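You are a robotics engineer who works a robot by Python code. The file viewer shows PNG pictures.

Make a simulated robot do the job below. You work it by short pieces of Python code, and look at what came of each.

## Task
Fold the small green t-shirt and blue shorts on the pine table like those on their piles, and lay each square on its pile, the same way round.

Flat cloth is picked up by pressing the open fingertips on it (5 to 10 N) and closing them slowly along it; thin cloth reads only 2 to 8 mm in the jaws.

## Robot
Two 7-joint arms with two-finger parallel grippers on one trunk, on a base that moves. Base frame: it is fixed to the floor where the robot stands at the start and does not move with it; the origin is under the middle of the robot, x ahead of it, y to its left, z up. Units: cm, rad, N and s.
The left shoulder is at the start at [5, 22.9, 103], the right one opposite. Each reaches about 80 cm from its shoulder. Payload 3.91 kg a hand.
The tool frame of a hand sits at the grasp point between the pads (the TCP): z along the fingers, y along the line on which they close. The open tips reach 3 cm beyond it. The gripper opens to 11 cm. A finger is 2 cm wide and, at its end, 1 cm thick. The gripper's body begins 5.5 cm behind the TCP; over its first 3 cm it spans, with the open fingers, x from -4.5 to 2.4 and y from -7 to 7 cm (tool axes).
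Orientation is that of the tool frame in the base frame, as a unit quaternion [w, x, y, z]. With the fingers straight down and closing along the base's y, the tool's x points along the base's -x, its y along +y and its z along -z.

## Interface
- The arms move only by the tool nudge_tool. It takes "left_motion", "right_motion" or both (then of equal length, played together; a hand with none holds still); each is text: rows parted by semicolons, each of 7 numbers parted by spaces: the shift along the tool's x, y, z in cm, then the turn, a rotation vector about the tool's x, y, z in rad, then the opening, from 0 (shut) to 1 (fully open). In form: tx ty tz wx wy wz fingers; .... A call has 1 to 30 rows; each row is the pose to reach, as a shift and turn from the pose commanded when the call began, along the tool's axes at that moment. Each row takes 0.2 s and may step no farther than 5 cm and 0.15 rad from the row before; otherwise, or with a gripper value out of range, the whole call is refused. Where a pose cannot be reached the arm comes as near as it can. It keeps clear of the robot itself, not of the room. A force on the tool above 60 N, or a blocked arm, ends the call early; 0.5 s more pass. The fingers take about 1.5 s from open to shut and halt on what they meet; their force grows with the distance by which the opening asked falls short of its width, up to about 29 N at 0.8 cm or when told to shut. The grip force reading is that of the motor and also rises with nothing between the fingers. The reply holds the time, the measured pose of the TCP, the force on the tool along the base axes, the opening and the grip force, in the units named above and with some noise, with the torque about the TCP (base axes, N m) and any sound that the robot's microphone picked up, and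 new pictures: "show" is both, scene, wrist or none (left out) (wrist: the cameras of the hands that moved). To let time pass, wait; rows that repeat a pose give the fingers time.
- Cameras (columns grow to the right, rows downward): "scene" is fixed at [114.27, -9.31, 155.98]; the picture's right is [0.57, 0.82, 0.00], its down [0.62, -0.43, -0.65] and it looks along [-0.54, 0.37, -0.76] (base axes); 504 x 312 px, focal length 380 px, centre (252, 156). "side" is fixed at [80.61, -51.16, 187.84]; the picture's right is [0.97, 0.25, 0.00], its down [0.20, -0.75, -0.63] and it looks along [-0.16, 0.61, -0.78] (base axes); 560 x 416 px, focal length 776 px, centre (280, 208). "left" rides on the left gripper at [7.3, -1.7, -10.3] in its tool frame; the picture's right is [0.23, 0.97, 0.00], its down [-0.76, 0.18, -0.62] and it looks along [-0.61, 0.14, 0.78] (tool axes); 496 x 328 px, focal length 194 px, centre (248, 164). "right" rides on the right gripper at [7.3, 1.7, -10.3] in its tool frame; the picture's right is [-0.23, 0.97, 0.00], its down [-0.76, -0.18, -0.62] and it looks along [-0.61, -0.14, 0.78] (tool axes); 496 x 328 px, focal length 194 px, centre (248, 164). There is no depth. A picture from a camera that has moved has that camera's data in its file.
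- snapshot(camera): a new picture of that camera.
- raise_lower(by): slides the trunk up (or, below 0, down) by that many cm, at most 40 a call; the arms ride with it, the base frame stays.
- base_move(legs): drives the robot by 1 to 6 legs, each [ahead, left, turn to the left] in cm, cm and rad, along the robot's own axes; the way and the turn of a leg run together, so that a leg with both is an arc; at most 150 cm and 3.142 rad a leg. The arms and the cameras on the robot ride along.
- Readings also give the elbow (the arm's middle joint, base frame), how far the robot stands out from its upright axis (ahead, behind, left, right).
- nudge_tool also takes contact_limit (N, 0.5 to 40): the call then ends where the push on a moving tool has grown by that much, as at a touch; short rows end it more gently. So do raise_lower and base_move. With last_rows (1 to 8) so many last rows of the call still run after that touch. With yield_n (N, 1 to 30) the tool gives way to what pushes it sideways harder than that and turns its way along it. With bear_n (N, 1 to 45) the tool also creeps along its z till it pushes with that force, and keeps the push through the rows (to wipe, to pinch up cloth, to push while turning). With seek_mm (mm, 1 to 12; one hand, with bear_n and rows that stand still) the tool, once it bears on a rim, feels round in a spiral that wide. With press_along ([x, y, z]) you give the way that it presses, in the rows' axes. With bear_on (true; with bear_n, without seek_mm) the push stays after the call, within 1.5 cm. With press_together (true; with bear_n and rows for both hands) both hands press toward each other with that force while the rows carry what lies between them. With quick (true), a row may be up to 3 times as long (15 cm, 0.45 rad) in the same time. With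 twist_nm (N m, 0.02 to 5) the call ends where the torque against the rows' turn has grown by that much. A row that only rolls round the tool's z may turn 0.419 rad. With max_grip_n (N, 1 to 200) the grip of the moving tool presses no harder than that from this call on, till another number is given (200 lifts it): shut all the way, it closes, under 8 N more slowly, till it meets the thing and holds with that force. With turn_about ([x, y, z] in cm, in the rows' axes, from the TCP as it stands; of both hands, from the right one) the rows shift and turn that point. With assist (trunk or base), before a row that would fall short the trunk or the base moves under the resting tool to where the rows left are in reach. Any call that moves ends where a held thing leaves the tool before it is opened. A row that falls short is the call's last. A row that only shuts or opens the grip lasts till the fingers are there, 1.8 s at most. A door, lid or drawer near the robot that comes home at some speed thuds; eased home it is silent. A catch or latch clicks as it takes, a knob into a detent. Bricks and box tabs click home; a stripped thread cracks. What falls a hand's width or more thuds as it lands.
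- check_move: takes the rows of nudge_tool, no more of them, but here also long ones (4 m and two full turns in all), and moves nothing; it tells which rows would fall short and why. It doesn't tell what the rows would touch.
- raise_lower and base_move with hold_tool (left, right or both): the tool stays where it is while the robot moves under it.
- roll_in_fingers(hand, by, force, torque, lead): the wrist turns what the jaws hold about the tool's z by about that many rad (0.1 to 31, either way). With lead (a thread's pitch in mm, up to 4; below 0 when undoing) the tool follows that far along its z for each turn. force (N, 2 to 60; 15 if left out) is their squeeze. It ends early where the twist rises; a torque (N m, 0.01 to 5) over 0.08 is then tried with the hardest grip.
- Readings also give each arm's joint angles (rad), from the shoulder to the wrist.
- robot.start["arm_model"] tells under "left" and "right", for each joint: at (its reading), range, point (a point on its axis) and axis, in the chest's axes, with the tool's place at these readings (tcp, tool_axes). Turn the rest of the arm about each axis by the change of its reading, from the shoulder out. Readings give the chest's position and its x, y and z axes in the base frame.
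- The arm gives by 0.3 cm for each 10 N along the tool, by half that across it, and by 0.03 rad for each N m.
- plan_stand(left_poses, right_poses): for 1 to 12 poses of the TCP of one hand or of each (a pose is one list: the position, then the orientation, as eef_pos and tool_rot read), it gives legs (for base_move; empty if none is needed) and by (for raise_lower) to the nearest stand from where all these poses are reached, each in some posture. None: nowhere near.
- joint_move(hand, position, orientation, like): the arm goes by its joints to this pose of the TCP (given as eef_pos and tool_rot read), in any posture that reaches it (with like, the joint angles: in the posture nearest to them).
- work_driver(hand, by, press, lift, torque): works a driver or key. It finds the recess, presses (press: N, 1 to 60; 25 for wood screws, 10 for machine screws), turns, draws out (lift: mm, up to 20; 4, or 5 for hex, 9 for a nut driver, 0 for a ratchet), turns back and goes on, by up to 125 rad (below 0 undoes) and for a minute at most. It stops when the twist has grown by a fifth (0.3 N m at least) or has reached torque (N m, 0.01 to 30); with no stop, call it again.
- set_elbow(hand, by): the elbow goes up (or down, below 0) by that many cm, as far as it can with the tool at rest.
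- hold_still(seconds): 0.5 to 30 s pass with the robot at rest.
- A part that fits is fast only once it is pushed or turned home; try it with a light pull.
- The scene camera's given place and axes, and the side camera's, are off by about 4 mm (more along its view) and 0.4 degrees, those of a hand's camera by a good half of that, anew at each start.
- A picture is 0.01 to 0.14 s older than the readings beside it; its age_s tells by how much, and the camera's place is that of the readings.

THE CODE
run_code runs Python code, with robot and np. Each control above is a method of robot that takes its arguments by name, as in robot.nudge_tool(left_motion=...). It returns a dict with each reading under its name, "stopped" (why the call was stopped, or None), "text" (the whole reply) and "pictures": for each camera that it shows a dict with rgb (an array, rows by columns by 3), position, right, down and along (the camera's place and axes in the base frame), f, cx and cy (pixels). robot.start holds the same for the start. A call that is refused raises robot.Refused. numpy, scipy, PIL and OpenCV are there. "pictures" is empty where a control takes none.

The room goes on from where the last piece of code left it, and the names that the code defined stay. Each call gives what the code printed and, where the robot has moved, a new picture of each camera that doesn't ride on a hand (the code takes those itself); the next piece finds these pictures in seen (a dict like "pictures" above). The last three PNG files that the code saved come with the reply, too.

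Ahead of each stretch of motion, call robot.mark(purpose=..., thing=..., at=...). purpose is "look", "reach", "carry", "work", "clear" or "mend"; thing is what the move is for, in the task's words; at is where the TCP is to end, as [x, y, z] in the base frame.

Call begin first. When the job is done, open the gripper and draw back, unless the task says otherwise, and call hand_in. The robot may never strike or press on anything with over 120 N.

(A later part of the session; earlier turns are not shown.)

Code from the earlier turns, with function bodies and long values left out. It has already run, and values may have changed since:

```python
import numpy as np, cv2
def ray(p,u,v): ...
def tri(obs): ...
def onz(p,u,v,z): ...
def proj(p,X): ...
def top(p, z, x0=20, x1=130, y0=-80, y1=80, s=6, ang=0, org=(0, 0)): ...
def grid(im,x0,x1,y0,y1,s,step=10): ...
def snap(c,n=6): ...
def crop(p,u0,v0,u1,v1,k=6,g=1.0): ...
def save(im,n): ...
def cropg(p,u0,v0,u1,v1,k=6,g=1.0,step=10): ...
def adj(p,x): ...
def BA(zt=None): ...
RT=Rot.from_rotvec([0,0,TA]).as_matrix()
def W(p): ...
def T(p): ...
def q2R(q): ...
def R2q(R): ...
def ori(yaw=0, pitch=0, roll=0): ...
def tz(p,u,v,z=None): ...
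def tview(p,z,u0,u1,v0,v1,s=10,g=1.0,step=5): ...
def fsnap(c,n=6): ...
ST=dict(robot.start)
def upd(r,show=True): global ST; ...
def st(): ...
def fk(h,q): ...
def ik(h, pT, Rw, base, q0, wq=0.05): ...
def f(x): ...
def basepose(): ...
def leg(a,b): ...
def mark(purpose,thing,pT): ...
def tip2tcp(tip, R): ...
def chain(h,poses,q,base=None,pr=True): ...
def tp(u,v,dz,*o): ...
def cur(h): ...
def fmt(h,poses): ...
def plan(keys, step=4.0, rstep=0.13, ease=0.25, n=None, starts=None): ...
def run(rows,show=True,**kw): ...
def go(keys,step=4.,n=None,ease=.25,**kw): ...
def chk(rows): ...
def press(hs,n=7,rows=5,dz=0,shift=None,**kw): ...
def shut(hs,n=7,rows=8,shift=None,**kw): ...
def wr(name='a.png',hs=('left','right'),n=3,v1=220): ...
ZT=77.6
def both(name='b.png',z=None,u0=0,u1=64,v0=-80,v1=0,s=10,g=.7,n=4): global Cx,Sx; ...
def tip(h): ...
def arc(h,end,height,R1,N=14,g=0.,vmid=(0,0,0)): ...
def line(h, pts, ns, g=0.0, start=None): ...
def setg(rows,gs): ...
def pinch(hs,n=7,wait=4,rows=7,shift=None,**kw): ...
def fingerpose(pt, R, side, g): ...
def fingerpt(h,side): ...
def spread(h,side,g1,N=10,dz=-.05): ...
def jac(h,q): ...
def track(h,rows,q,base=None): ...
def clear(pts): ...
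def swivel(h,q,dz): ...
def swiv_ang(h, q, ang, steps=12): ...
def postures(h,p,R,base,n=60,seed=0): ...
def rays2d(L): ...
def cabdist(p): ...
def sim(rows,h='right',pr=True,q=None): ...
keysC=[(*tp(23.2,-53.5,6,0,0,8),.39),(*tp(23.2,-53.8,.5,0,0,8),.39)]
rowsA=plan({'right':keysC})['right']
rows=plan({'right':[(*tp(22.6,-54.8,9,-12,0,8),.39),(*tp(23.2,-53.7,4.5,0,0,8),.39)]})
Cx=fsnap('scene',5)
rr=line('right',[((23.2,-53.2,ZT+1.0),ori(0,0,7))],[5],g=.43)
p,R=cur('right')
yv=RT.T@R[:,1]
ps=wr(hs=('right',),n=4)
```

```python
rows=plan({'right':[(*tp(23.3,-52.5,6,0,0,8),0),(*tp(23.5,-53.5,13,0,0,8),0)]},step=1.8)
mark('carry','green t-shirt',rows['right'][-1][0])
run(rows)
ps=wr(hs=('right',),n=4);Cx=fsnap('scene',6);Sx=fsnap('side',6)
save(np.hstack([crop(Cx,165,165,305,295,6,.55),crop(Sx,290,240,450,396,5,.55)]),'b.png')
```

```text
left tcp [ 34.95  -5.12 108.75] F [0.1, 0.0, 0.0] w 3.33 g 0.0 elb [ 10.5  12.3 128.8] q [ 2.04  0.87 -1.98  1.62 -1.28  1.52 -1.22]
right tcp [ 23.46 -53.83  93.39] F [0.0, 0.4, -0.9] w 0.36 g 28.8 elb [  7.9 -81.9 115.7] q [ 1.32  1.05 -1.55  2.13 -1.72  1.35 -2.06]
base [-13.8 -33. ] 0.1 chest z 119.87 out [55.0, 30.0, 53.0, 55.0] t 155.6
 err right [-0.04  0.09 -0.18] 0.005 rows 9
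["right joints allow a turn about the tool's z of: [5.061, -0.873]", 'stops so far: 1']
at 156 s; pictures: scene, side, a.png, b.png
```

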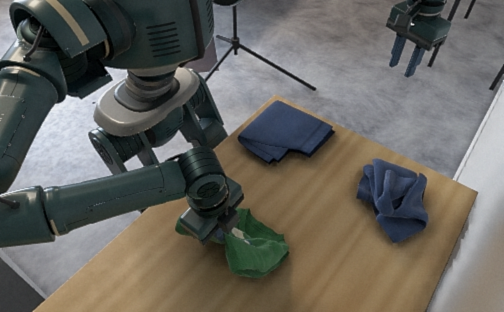

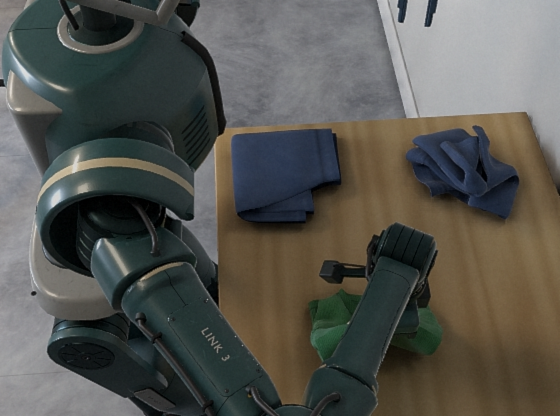

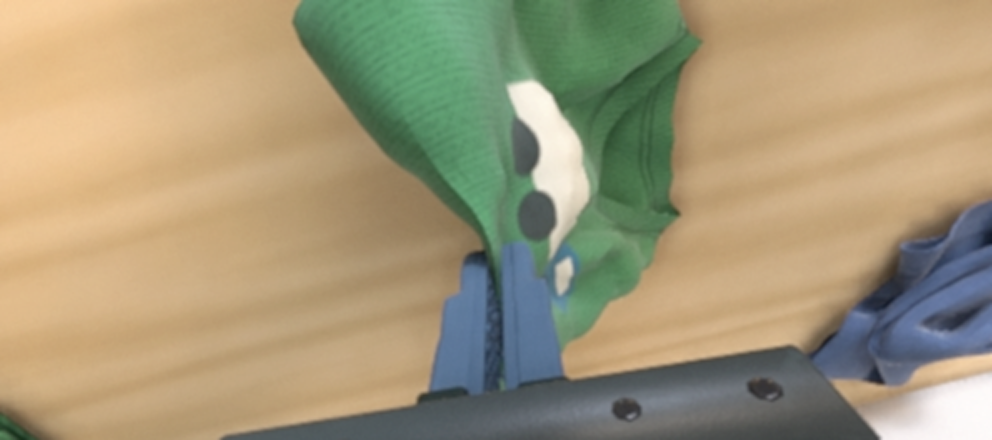

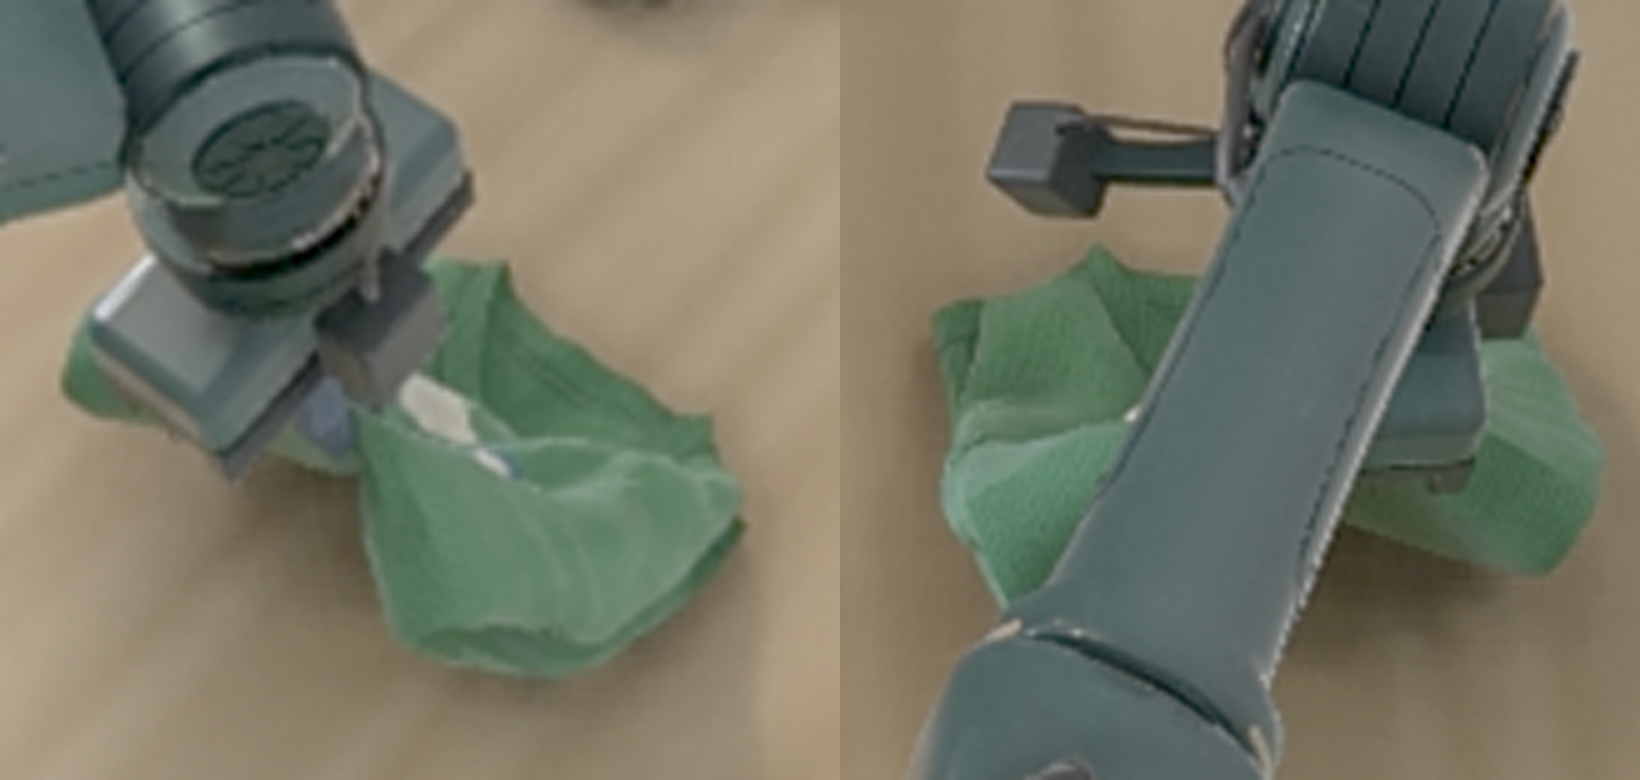

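```python
def trailer(P,L,th0):
    c=P[0]-L*np.array([np.cos(th0),np.sin(th0)]);out=[]
    for a,b in zip(P,P[1:]):
        for s in np.linspace(0,1,11)[1:]:
            p=a+(b-a)*s;d=p-c;c=p-L*d/np.linalg.norm(d)
        d=b-c;out.append((c.copy(),np.degrees(np.arctan2(d[1],d[0]))))
    return out
wps=[(27,-62,13,10,0,8),(36,-74,13,25,0,5),(44.5,-86,13.5,22,12,0),(47,-95,14.5,0,22,-8),(45,-102.5,15,-30,24,0),(39,-106.3,15.5,-65,18,18),(33,-105.6,16,-88,8,26)]
keys=[(*tp(*w),0) for w in wps]
rowsT=plan({'right':keys},step=3.0)['right']
tips=np.array([r[0]+3*(RT.T@r[1][:,2]) for r in rowsT])
Pp=np.vstack([tip('right')[:2],tips[:,:2],[[26,-104],[19,-103.4]]])
for L in(8,):
    tr=trailer(Pp,L,-np.pi/2)
    for p,(c,a) in list(zip(Pp[1:],tr))[::2]+[(Pp[-2],tr[-2])]:
        n=np.array([np.sin(np.radians(a)),-np.cos(np.radians(a))])
        print(p.round(0),'trailer',c.round(0),'yaw',round((a+90+180)%360-180),'inner',(c+9.5*n).round(0))
o,c=sim(rowsT);print([round(x[0][3],2) for x in o]);chk({'right':rowsT})
```

```text
[ 24. -54.] trailer [ 23. -46.] yaw 2 inner [ 14. -47.]
[ 25. -57.] trailer [ 24. -49.] yaw 7 inner [ 14. -50.]
[ 26. -60.] trailer [ 24. -52.] yaw 13 inner [ 15. -54.]
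[ 28. -64.] trailer [ 26. -57.] yaw 20 inner [ 17. -60.]
[ 32. -69.] trailer [ 28. -62.] yaw 29 inner [ 20. -66.]
[ 36. -74.] trailer [ 31. -67.] yaw 34 inner [ 23. -72.]
[ 40. -79.] trailer [ 35. -72.] yaw 37 inner [ 27. -78.]
[ 43. -84.] trailer [ 39. -77.] yaw 35 inner [ 31. -83.]
[ 46. -89.] trailer [ 42. -82.] yaw 30 inner [ 34. -87.]
[ 47. -94.] trailer [ 44. -87.] yaw 22 inner [ 35. -90.]
[ 47. -98.] trailer [ 45. -91.] yaw 11 inner [ 36. -92.]
[  45. -102.] trailer [ 45. -94.] yaw -2 inner [ 36. -94.]
[  43. -105.] trailer [ 45. -97.] yaw -15 inner [ 36. -95.]
[  40. -106.] trailer [ 44. -99.] yaw -30 inner [ 36. -94.]
[  37. -106.] trailer [  43. -101.] yaw -44 inner [ 36. -94.]
[  35. -106.] trailer [  42. -102.] yaw -56 inner [ 37. -94.]
[  34. -106.] trailer [  41. -102.] yaw -64 inner [ 37. -94.]
[  26. -104.] trailer [  34. -104.] yaw -87 inner [ 33. -94.]
[  26. -104.] trailer [  34. -104.] yaw -87 inner [ 33. -94.]
clear 7.4 row 33 34 elbow [ -1. -86. 117.] err 5.1 qmin [ 1.23  0.75 -1.55  0.03 -1.7   0.98 -3.  ] qmax [ 1.4   1.37 -1.36  2.12 -1.36  1.45 -2.12]
[np.float64(2.12), np.float64(2.1), np.float64(2.07), np.float64(2.03), np.float64(1.98), np.float64(1.92), np.float64(1.85), np.float64(1.75), np.float64(1.64), np.float64(1.51), np.float64(1.36), np.float64(1.24), np.float64(1.11), np.float64(0.97), np.float64(0.82), np.float64(0.66), np.float64(0.58), np.float64(0.53), np.float64(0.5), np.float64(0.37), np.float64(0.14), np.float64(0.26), np.float64(0.17), np.float64(0.53), np.float64(0.69), np.float64(0.03), np.float64(0.54), np.float64(0.26), np.float64(0.35), np.float64(0.53), np.float64(0.64), np.float64(0.72), np.float64(0.78), np.float64(0.82)]
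right hand would fall short: row 9, 10, 11, 12, 13, 14, 15, 16, 17, 18, 19, 20, 21, 22, 23, 24, 25 (row 9: joint 7 at its end (1 is at the shoulder); short by 2.5 cm and 0.052 rad; another posture of the arm reaches the last pose; with assist the robot looks for a place from which the rows are in reach)
at 156 s; pictures: scene, side
```

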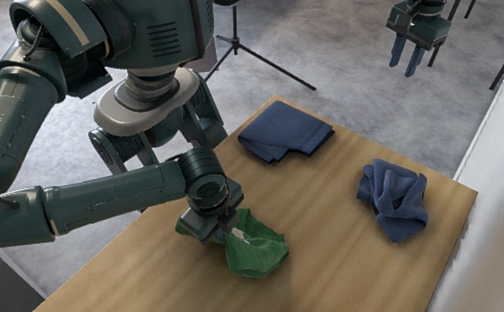

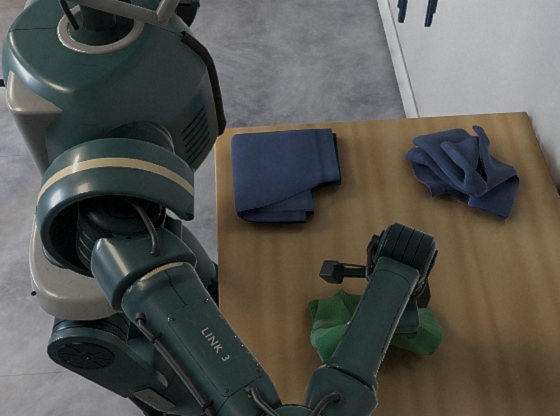

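```python
wps=[(27,-62,13,-3,0,8),(36,-74,13,-14,3,6),(44,-86,13.5,-28,13,2),(46.5,-95,14.5,-45,25,2),(44.5,-102.5,15,-66,25,12),(39.5,-106,15.5,-84,17,24)]
rowsT=plan({'right':[(*tp(*w),0) for w in wps]},step=3.0)['right']
o,c=sim(rowsT);print(np.round([x[0][3] for x in o],2));chk({'right':rowsT})
```

```text
clear 10.9 row 6 25 elbow [  4. -84. 117.] err 0.0 qmin [ 1.29  0.81 -1.55  0.14 -1.76  0.95 -2.69] qmax [ 1.39  1.22 -1.32  2.12 -1.55  1.34 -2.1 ]
[2.12 2.1  2.07 2.03 1.97 1.9  1.82 1.72 1.61 1.49 1.38 1.27 1.15 1.03
 0.9  0.81 0.71 0.59 0.39 0.2  0.14 0.3  0.4  0.47 0.51]
every row is in reach
at 156 s; pictures: scene, side
```

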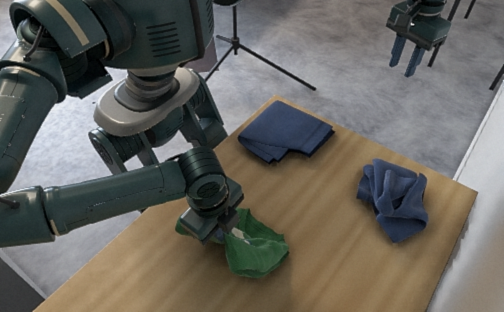

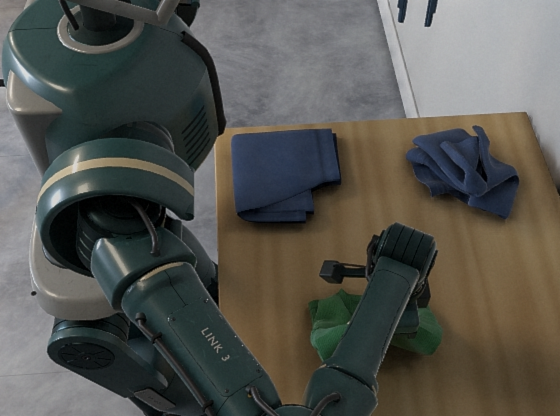

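```python
wps=[(27,-62,13,-3,0,8),(36,-74,13,-14,3,6),(44,-86,13.5,-28,14,2),(46.3,-95,14.5,-45,27,4),(44,-102.3,15,-66,28,16),(39.5,-106,15.5,-84,19,27)]
rowsT=plan({'right':[(*tp(*w),0) for w in wps]},step=3.0)['right']
o,c=sim(rowsT);print(np.round([x[0][3] for x in o],2))
mark('carry','green t-shirt',rowsT[16][0])
run({'right':rowsT[:17]})
ps=wr(hs=('right',),n=4,v1=260)
```

```text
clear 10.9 row 6 25 elbow [  4. -84. 117.] err 0.0 qmin [ 1.25  0.98 -1.55  0.59 -1.78  0.86 -2.67] qmax [ 1.38  1.22 -1.34  2.12 -1.53  1.34 -2.1 ]
[2.12 2.1  2.07 2.03 1.98 1.91 1.82 1.72 1.61 1.49 1.39 1.28 1.17 1.06
 0.94 0.86 0.8  0.73 0.64 0.61 0.59 0.59 0.61 0.63 0.64]
left tcp [ 34.96  -5.12 108.75] F [0.1, 0.2, 0.1] w 3.33 g 0.1 elb [ 10.5  12.3 128.7] q [ 2.04  0.87 -1.97  1.62 -1.28  1.52 -1.22]
right tcp [ 45.28 -92.21  94.51] F [-0.2, 0.5, -0.8] w 0.36 g 28.8 elb [  9.8 -80.6 116.1] q [ 1.37  0.98 -1.5   0.8  -1.78  1.04 -2.55]
base [-13.8 -33. ] 0.1 chest z 119.72 out [62.0, 30.0, 53.0, 64.0] t 159.7
 err right [ 0.1   0.09 -0.11] 0.005 rows 17
["right joints allow a turn about the tool's z of: [5.585, -0.349]", 'stops so far: 1']
at 160 s; pictures: scene, side, a.png
```

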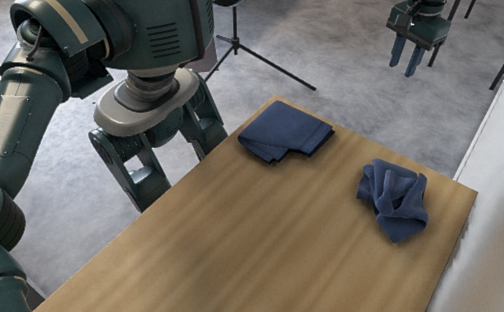

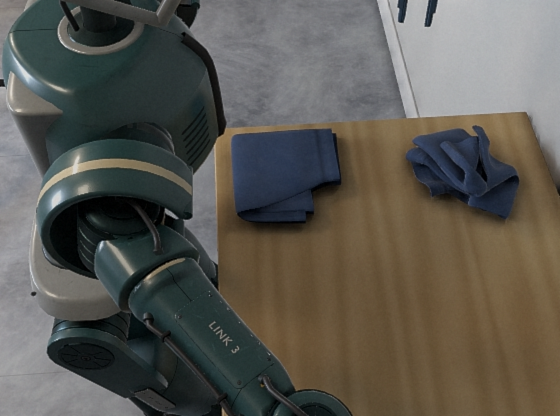

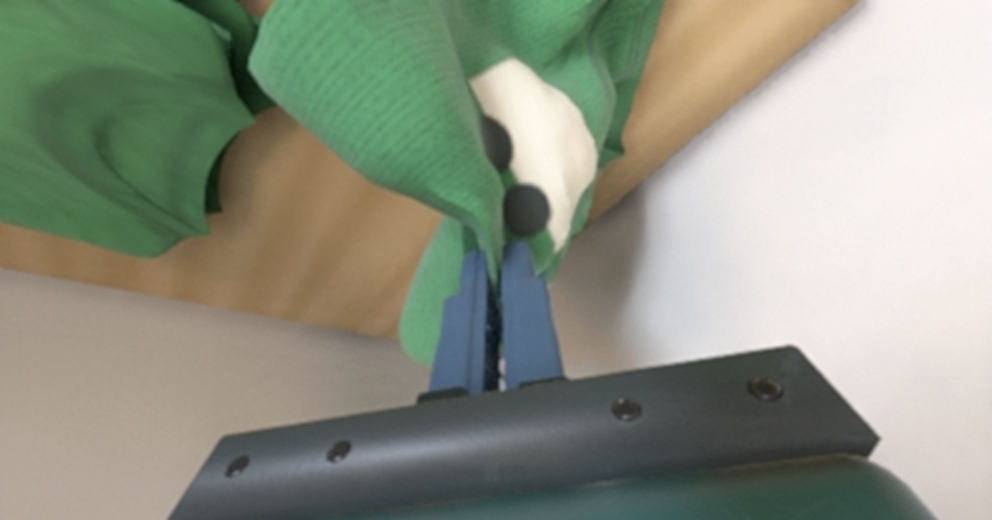

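```python
wps=[(45.8,-99,15,-60,28,11),(43,-103.3,15.5,-80,25,22),(37.5,-105,16,-96,10,33)]
rowsT=plan({'right':[(*tp(*w),0) for w in wps]},step=2.5)['right']
o,c=sim(rowsT);print(np.round([x[0][3] for x in o],2))
mark('carry','green t-shirt',rowsT[-1][0])
run({'right':rowsT})
ps=wr(hs=('right',),n=8,v1=260)
save(np.hstack([tview(ps['right'],ZT+.8,10,62,-122,-85,17,.75),tview(ps['right'],ZT+3,10,62,-122,-85,17,.75)]),'b.png')
```

```text
clear 8.5 row 9 10 elbow [  0. -85. 117.] err 0.0 qmin [ 1.19  0.98 -1.49  0.61 -1.78  0.81 -2.54] qmax [ 1.37  1.32 -1.34  0.86 -1.47  1.02 -2.03]
[0.77 0.72 0.66 0.62 0.61 0.67 0.71 0.78 0.83 0.86]
left tcp [ 34.96  -5.13 108.75] F [0.0, 0.0, 0.1] w 3.33 g 0.1 elb [ 10.5  12.3 128.7] q [ 2.04  0.87 -1.97  1.62 -1.28  1.52 -1.22]
right tcp [  35.89 -104.43   96.05] F [0.1, 0.2, -0.7] w 0.36 g 29.0 elb [  0.3 -85.5 116.5] q [ 1.18  1.32 -1.32  0.86 -1.48  0.82 -2.02]
base [-13.8 -33. ] 0.1 chest z 119.72 out [55.0, 30.0, 53.0, 75.0] t 162.7
 err right [-0.03 -0.04 -0.03] 0.003 rows 10
["right joints allow a turn about the tool's z of: [4.887, -0.873]", 'stops so far: 1']
at 163 s; pictures: scene, side, a.png, b.png
```

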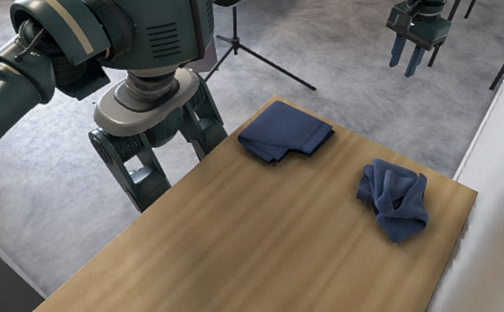

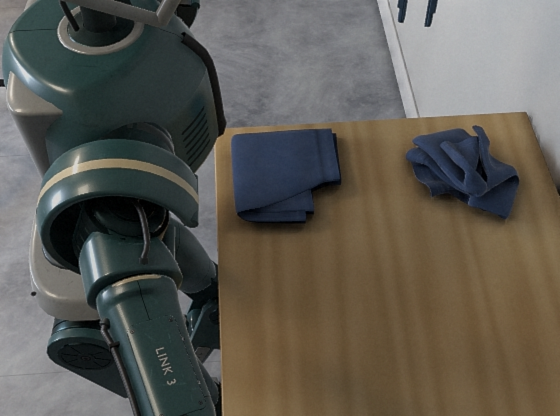

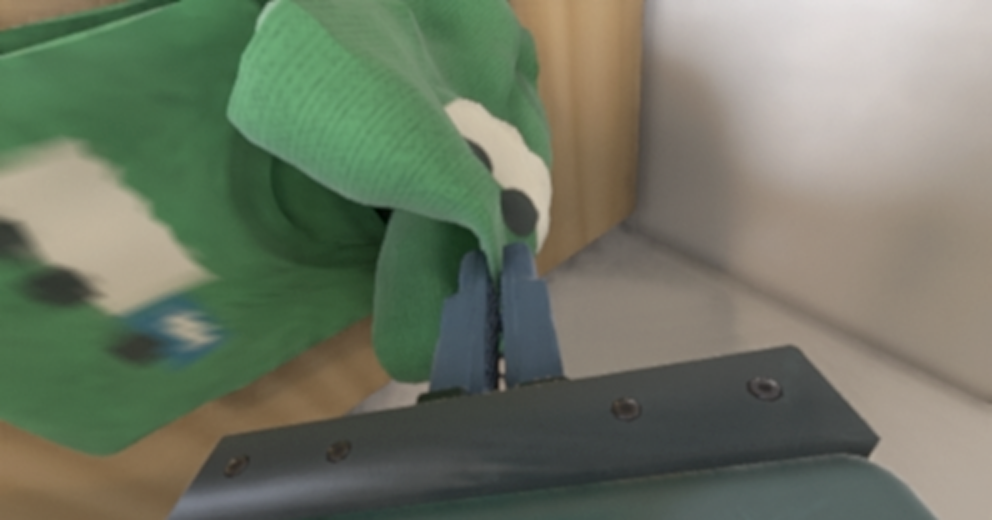

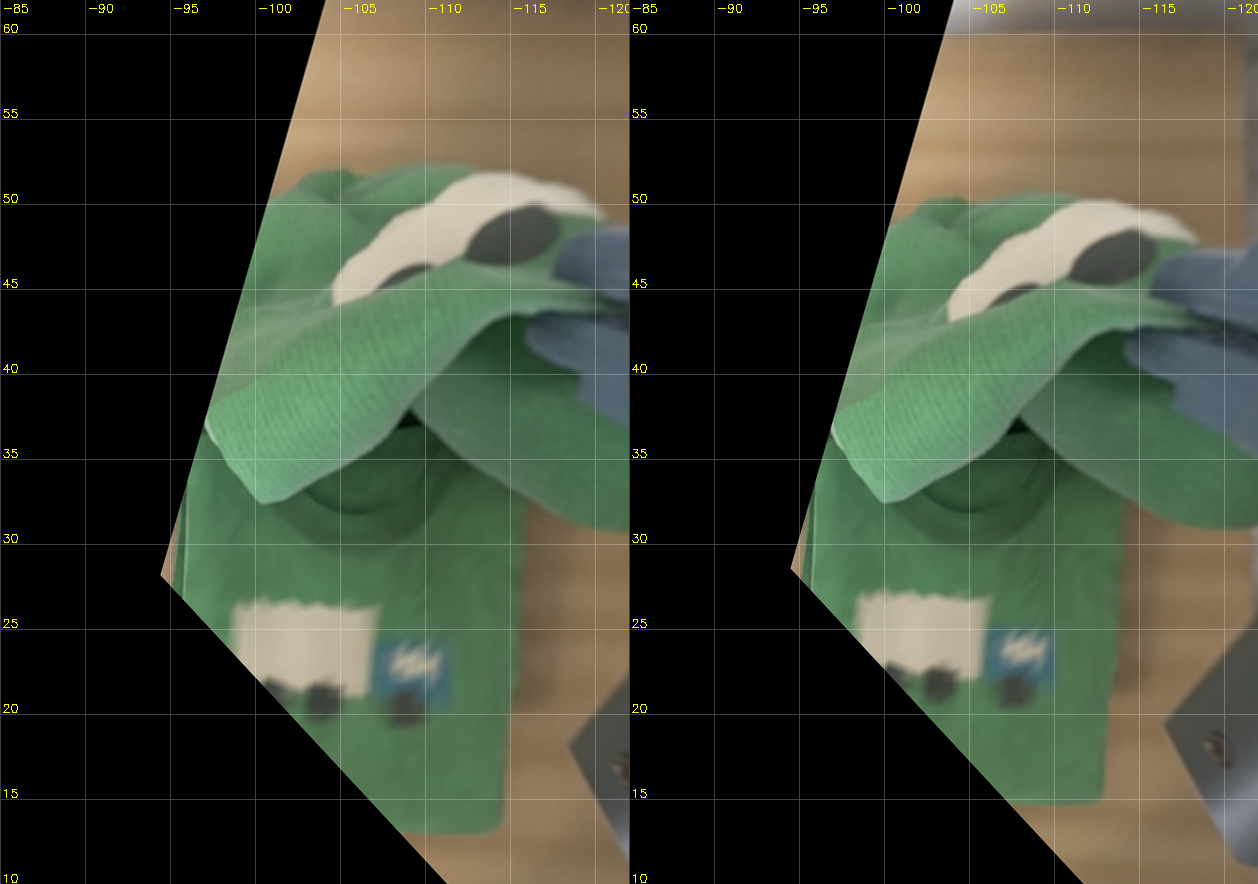

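```python
wps=[(32,-104.8,16.5,-97,3,22),(26.5,-104.1,16.5,-95,0,11),(23.5,-103.8,13.3,-94,0,7)]
rowsT=plan({'right':[(*tp(*w),0) for w in wps]},step=1.8)['right']
o,c=sim(rowsT);print(np.round(c))
mark('carry','green t-shirt',rowsT[-1][0])
run({'right':rowsT})
ps=wr(hs=('right',),n=8,v1=260)
save(tview(ps['right'],ZT+3.5,8,50,-122,-85,22,.75),'b.png')
```

```text
clear 5.5 row 9 10 elbow [ -3. -86. 118.] err 0.0 qmin [ 1.19  1.32 -1.38  0.84 -1.47  0.86 -2.07] qmax [ 1.27  1.45 -1.32  0.9  -1.43  1.32 -2.03]
[8. 8. 8. 7. 7. 7. 6. 6. 6. 5.]
left tcp [ 34.94  -5.12 108.75] F [0.2, 0.0, 0.2] w 3.33 g 0.0 elb [ 10.5  12.3 128.7] q [ 2.04  0.87 -1.97  1.62 -1.28  1.52 -1.22]
right tcp [  23.1  -103.81   93.95] F [0.3, 0.5, -0.3] w 0.36 g 28.8 elb [ -3.4 -86.6 117.9] q [ 1.16  1.45 -1.35  0.91 -1.43  1.29 -2.06]
base [-13.8 -33. ] 0.1 chest z 119.72 out [55.0, 30.0, 53.0, 76.0] t 165.4
 err right [-0.03 -0.04  0.07] 0.004 rows 10
["right joints allow a turn about the tool's z of: [5.061, -0.873]", 'stops so far: 1']
at 166 s; pictures: scene, side, a.png, b.png
```

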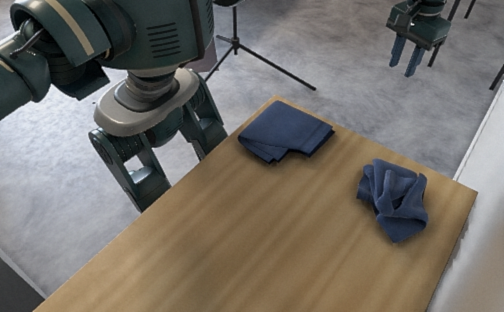

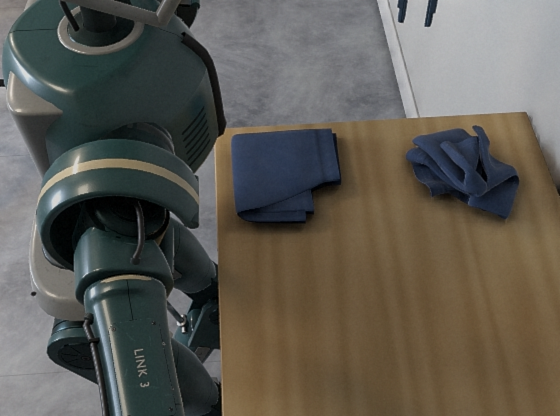

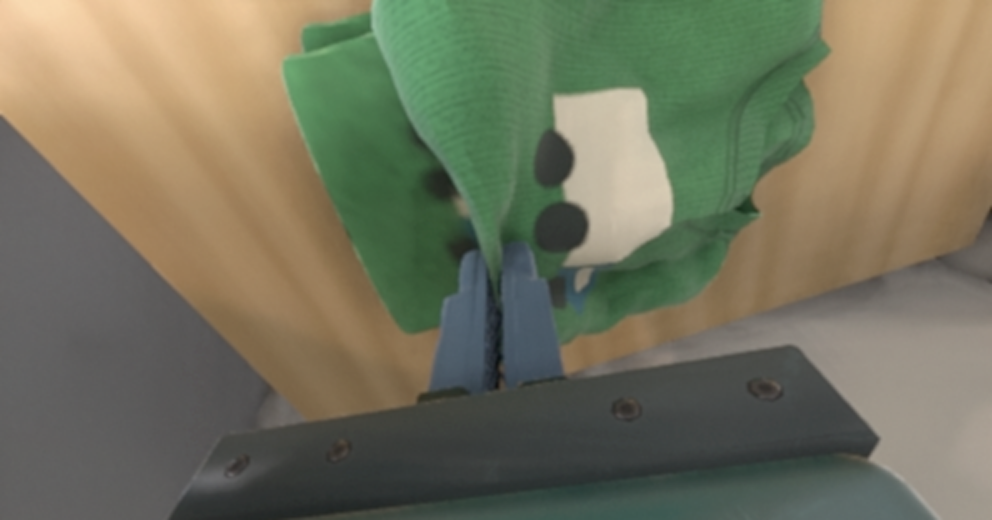

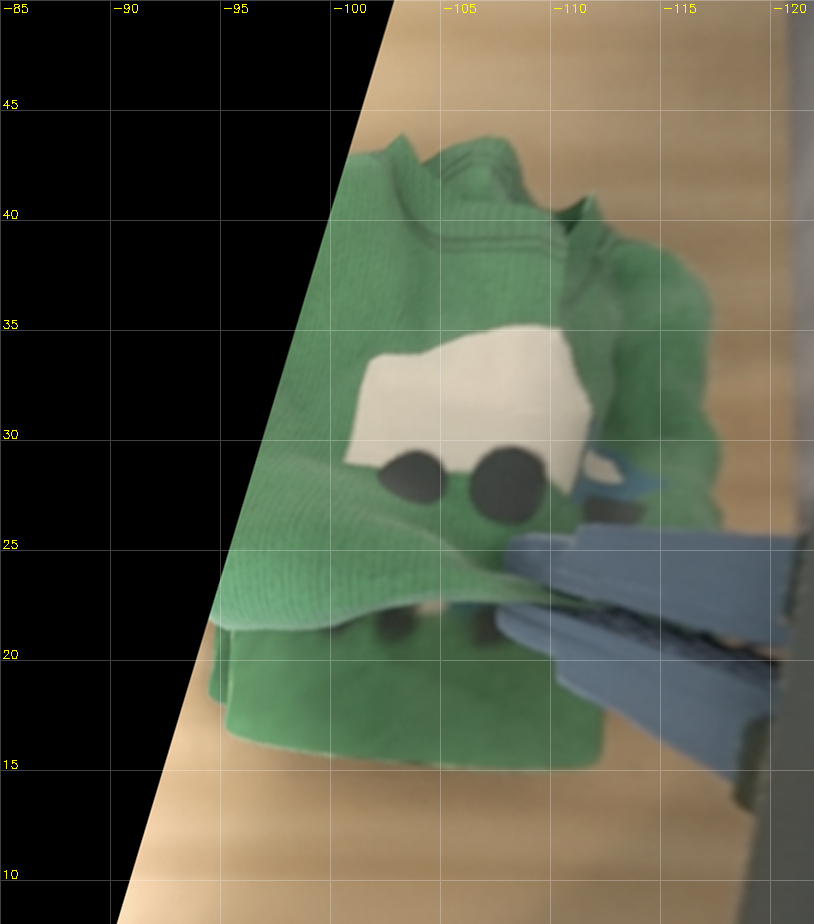

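```python
wps=[(21,-103.4,10.3,-94,0,4),(19.6,-103.2,6.8,-94,0,3)]
rowsT=plan({'right':[(*tp(*w),0) for w in wps]},step=1.3)['right']
o,c=sim(rowsT);print(np.round(c))
mark('carry','green t-shirt',rowsT[-1][0])
run({'right':rowsT})
ps=wr(hs=('right',),n=8,v1=260)
save(tview(ps['right'],ZT+4.5,8,50,-122,-85,22,.75),'b.png')
```

```text
clear 4.6 row 4 7 elbow [ -4. -87. 118.] err 0.0 qmin [ 1.01  1.46 -1.44  0.91 -1.42  1.14 -2.08] qmax [ 1.15  1.48 -1.36  0.95 -1.33  1.28 -2.06]
[5. 5. 5. 5. 5. 5. 5.]
left tcp [ 34.94  -5.12 108.75] F [0.2, 0.1, 0.2] w 3.33 g 0.0 elb [ 10.5  12.3 128.7] q [ 2.04  0.87 -1.97  1.62 -1.28  1.52 -1.22]
right tcp [  19.47 -103.19   87.4 ] F [0.3, 0.6, 0.0] w 0.36 g 29.3 elb [ -4.2 -86.6 117.1] q [ 1.    1.46 -1.43  0.95 -1.33  1.15 -2.07]
base [-13.8 -33. ] 0.1 chest z 119.72 out [55.0, 30.0, 53.0, 75.0] t 167.7
 err right [0.03 0.   0.  ] 0.005 rows 7
["right joints allow a turn about the tool's z of: [5.061, -0.873]", 'stops so far: 1']
at 168 s; pictures: scene, side, a.png, b.png
```

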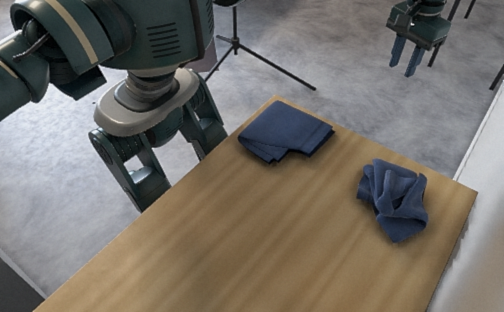

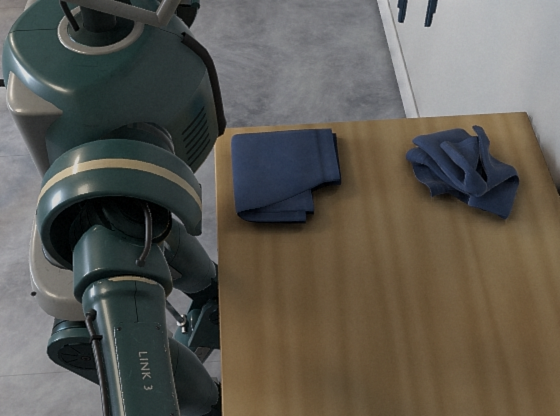

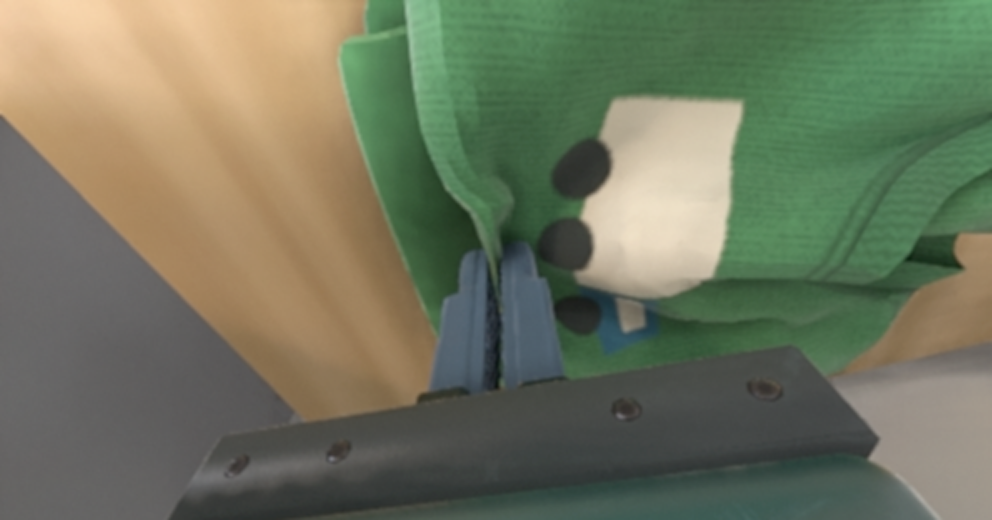

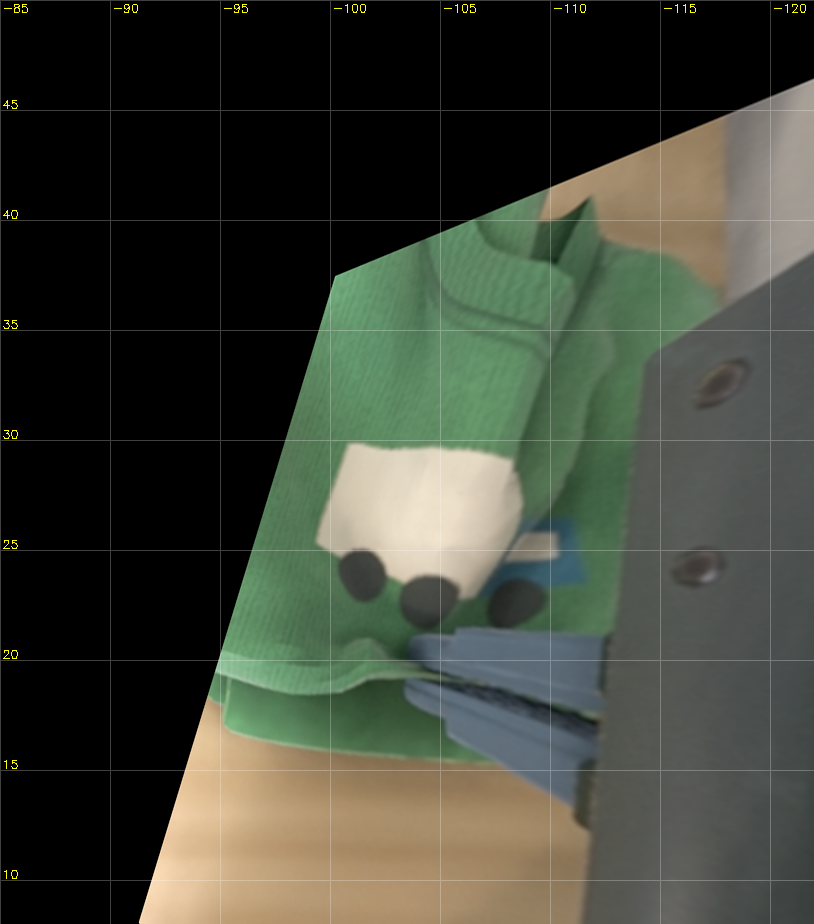

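```python
wps=[(17.8,-103.0,7.8,-94,-5,1),(16.6,-102.9,7.2,-94,-8,0),(17.0,-102.9,5.0,-94,-8,2)]
rowsT=plan({'right':[(*tp(*w),0) for w in wps]},step=.9)['right']
o,c=sim(rowsT);print(np.round(c,1))
mark('carry','green t-shirt',rowsT[-1][0])
run({'right':rowsT})
ps=wr(hs=('right',),n=8,v1=260)
save(tview(ps['right'],ZT+4.5,8,50,-122,-85,22,.75),'b.png')
```

```text
clear 4.6 row 2 8 elbow [ -4. -87. 117.] err 0.0 qmin [ 0.92  1.43 -1.44  0.78 -1.32  1.17 -2.27] qmax [ 1.    1.47 -1.42  0.93 -1.11  1.27 -2.09]
[4.8 4.7 4.6 4.7 4.8 4.9 5.1 5.3]
left tcp [ 34.91  -5.08 108.72] F [0.0, 0.1, 0.3] w 3.33 g 0.0 elb [ 10.5  12.3 128.8] q [ 2.03  0.87 -1.98  1.62 -1.28  1.52 -1.22]
right tcp [  16.75 -103.35   85.82] F [-1.5, -0.7, 4.7] w 0.4 g 29.3 elb [ -3.6 -86.4 116.6] q [ 1.    1.44 -1.55  0.8  -1.08  1.2  -2.27]
base [-13.8 -33. ] 0.1 chest z 119.86 out [55.0, 30.0, 53.0, 78.0] t 170.3
 err right [-0.11 -0.04  0.25] 0.004 rows 8
["right joints allow a turn about the tool's z of: [5.236, -0.698]", 'stops so far: 1']
at 170 s; pictures: scene, side, a.png, b.png
```

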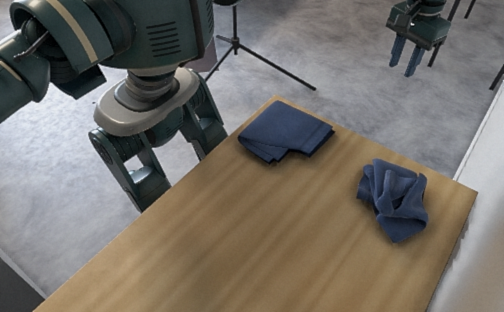

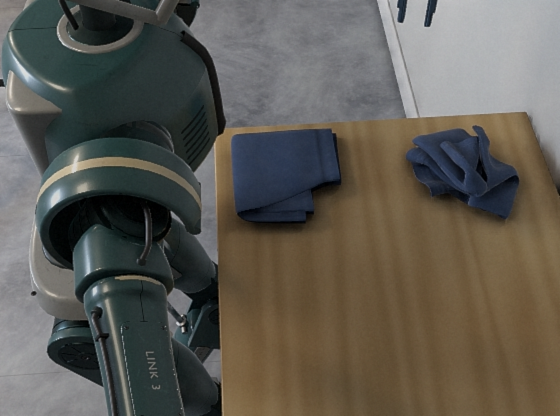

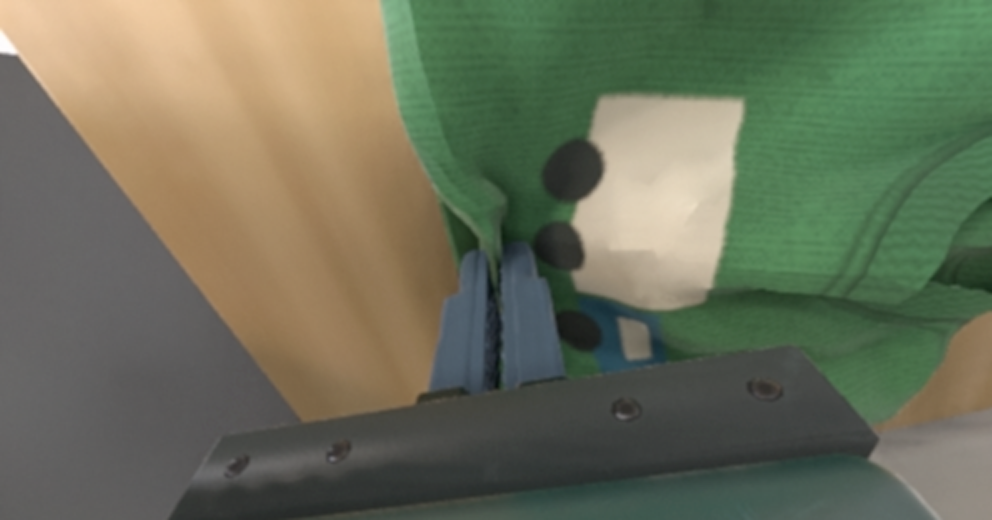

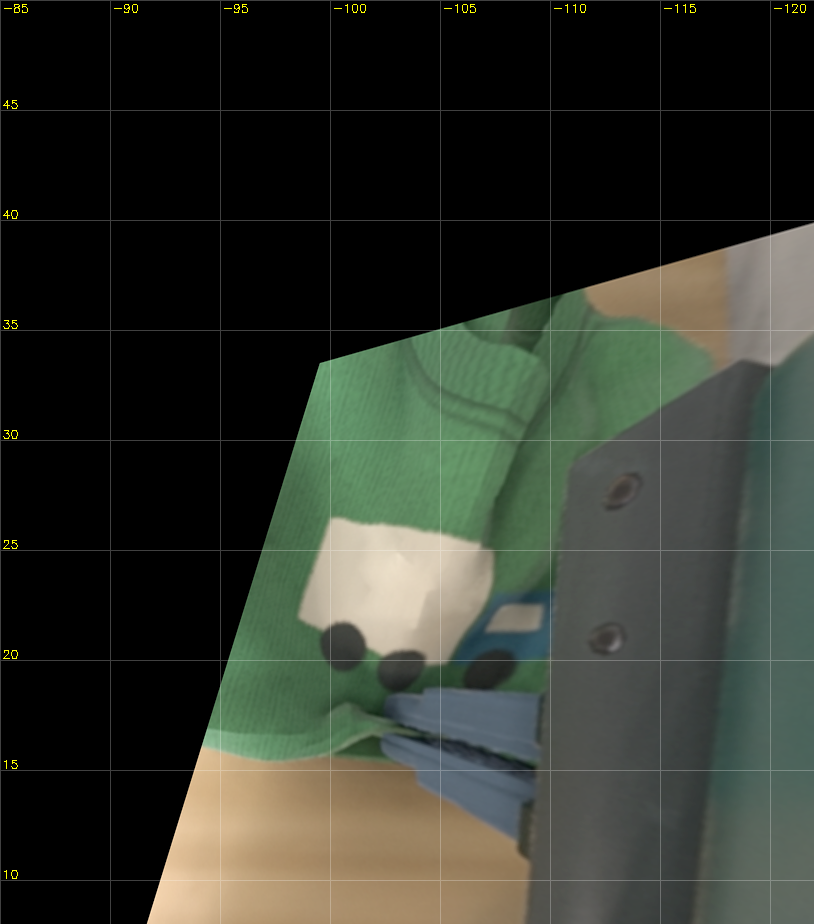

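```python
rr=line('right',[((15.7,-102.8,ZT+5.6),ori(-94,-8,2)),((16,-102.8,ZT+11),ori(-94,-8,0)),((24.5,-101,ZT+24),ori(-94,-8,0))],[4,3,5])
rr=setg(rr,[.08,.15,.22,.27]+[.27]*4+[.4,.6,.8,.9])
o,c=sim(rr);print(np.round(c,1))
mark('clear','green t-shirt',rr[-1][0])
run({'right':rr})
R7=snap('right',14);save(crop(R7,60,0,460,200,4,.8),'a.png')
save(tview(R7,ZT+5.5,8,46,-122,-85,22,.75),'b.png')
```

```text
clear 3.3 row 6 12 elbow [ -6. -87. 119.] err 0.0 qmin [ 0.99  1.31 -1.55  0.71 -1.63  1.18 -2.27] qmax [ 1.5   1.54 -1.27  0.91 -1.07  1.78 -2.09]
[5.  4.8 4.5 4.2 3.9 3.5 3.3 3.8 4.7 5.8 7.2 8.9]
left tcp [ 34.95  -5.1  108.76] F [-0.1, 0.0, 0.1] w 3.33 g 0.0 elb [ 10.5  12.3 128.8] q [ 2.04  0.87 -1.98  1.62 -1.28  1.52 -1.22]
right tcp [  24.54 -101.38  104.24] F [-0.1, 0.2, -0.5] w 9.87 g 0.1 elb [  0.8 -85.5 119.5] q [ 1.46  1.32 -1.23  0.74 -1.64  1.77 -2.08]
base [-13.8 -33. ] 0.1 chest z 119.86 out [55.0, 30.0, 53.0, 76.0] t 173.8
 err right [ 0.07  0.03 -0.33] 0.006 rows 12
["right joints allow a turn about the tool's z of: [5.061, -0.873]", 'stops so far: 1']
at 174 s; pictures: scene, side, a.png, b.png
```

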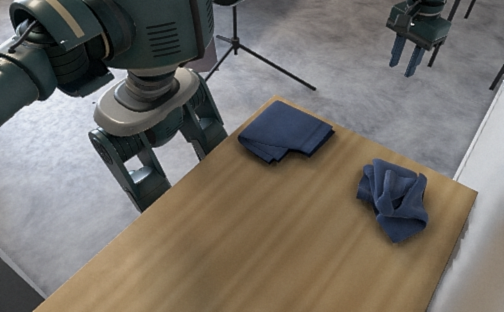

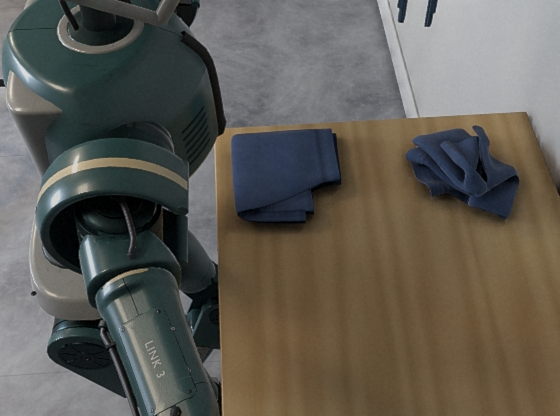

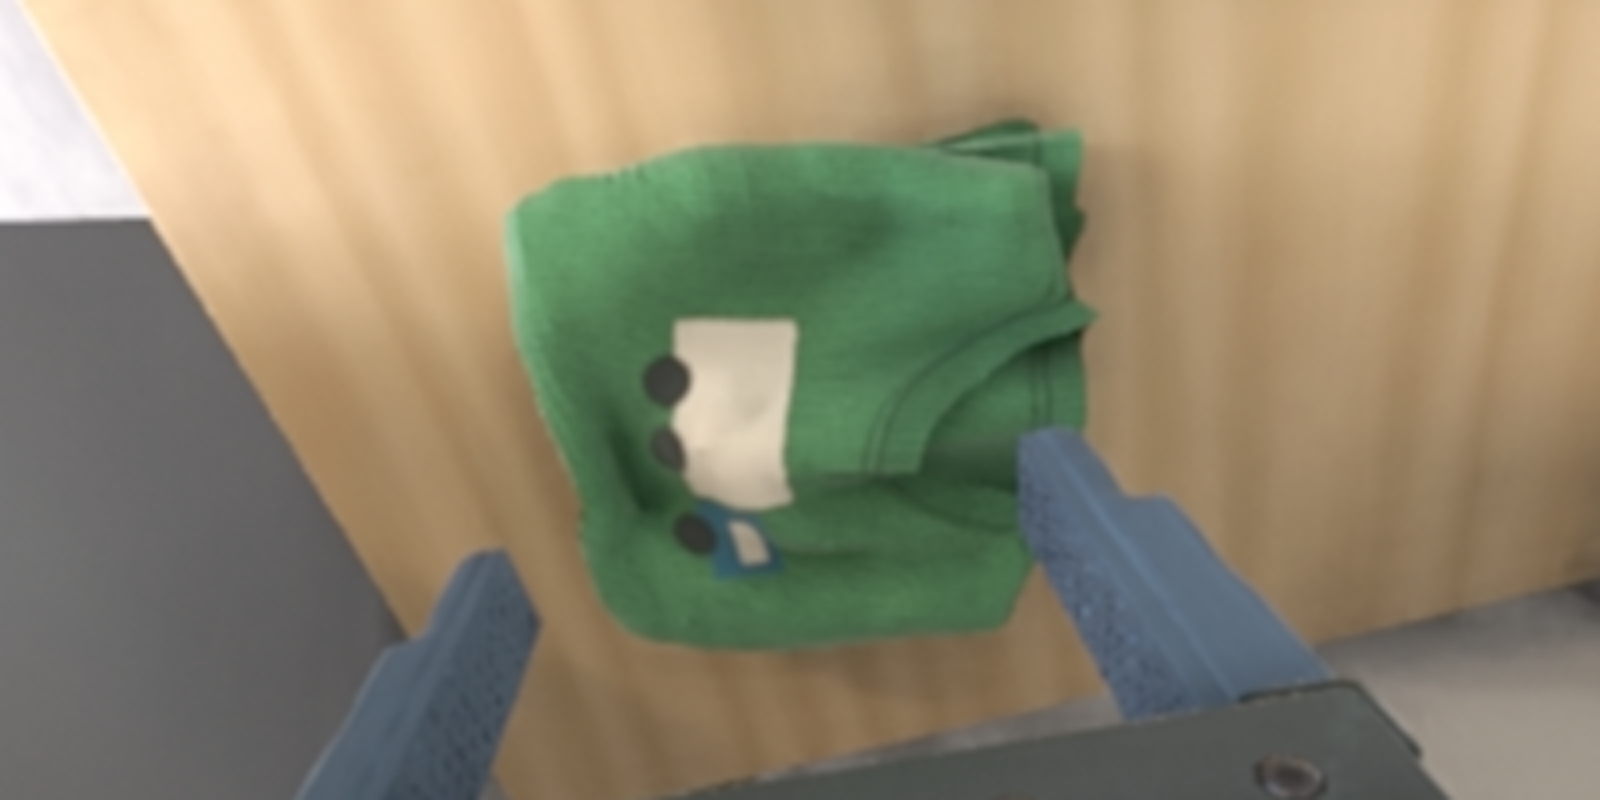

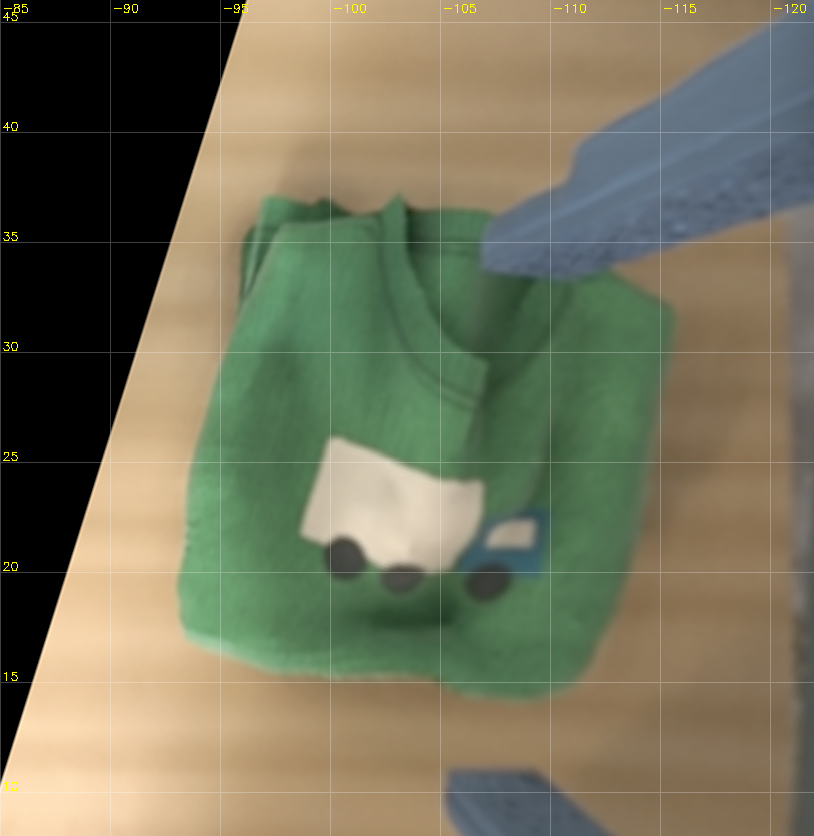

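```python
rr=plan({'right':[(*tp(25.8,-101.8,13,-99,4,0),1.),(*tp(26,-102,6.3,-101,5,0),1.)]},step=3.)['right']
o,c=sim(rr);chk({'right':rr})
mark('work','green t-shirt',rr[-1][0])
run({'right':rr},contact_limit=None) if False else run({'right':rr})
press(['right'],4,5)
ps=wr(hs=('right',),n=4,v1=240)
```

```text
clear 8.2 row 2 7 elbow [  0. -86. 118.] err 0.0 qmin [ 1.07  1.23 -1.36  0.75 -1.63  1.25 -2.05] qmax [ 1.42  1.34 -1.24  0.88 -1.58  1.72 -1.85]
every row is in reach
left tcp [ 34.94  -5.09 108.77] F [0.1, -0.1, 0.1] w 3.33 g 0.0 elb [ 10.5  12.3 128.8] q [ 2.04  0.87 -1.98  1.62 -1.28  1.52 -1.22]
right tcp [  26.04 -101.7    86.92] F [0.1, 0.3, 0.4] w 10.86 g 0.0 elb [  2.1 -84.6 114.3] q [ 1.06  1.23 -1.33  0.76 -1.59  1.26 -1.86]
base [-13.8 -33. ] 0.1 chest z 119.86 out [55.0, 30.0, 53.0, 73.0] t 175.7
 err right [-0.01  0.05  0.03] 0.002 rows 7
["right joints allow a turn about the tool's z of: [4.712, -1.047]", 'stops so far: 1']
left tcp [ 34.94  -5.09 108.76] F [0.1, 0.0, 0.0] w 3.33 g 0.1 elb [ 10.5  12.3 128.8] q [ 2.04  0.87 -1.98  1.62 -1.28  1.52 -1.22]
right tcp [  26.06 -101.73   86.35] F [0.0, 0.3, 2.0] w 10.86 g 0.1 elb [  2.3 -84.4 114. ] q [ 1.04  1.22 -1.33  0.74 -1.58  1.24 -1.86]
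base [-13.8 -33. ] 0.1 chest z 119.86 out [55.0, 30.0, 53.0, 73.0] t 177.0
 err right [ 0.02 -0.03 -0.57] 0.002 rows 5
["right joints allow a turn about the tool's z of: [4.887, -1.047]", 'stops so far: 1']
at 178 s; pictures: scene, side, a.png
```

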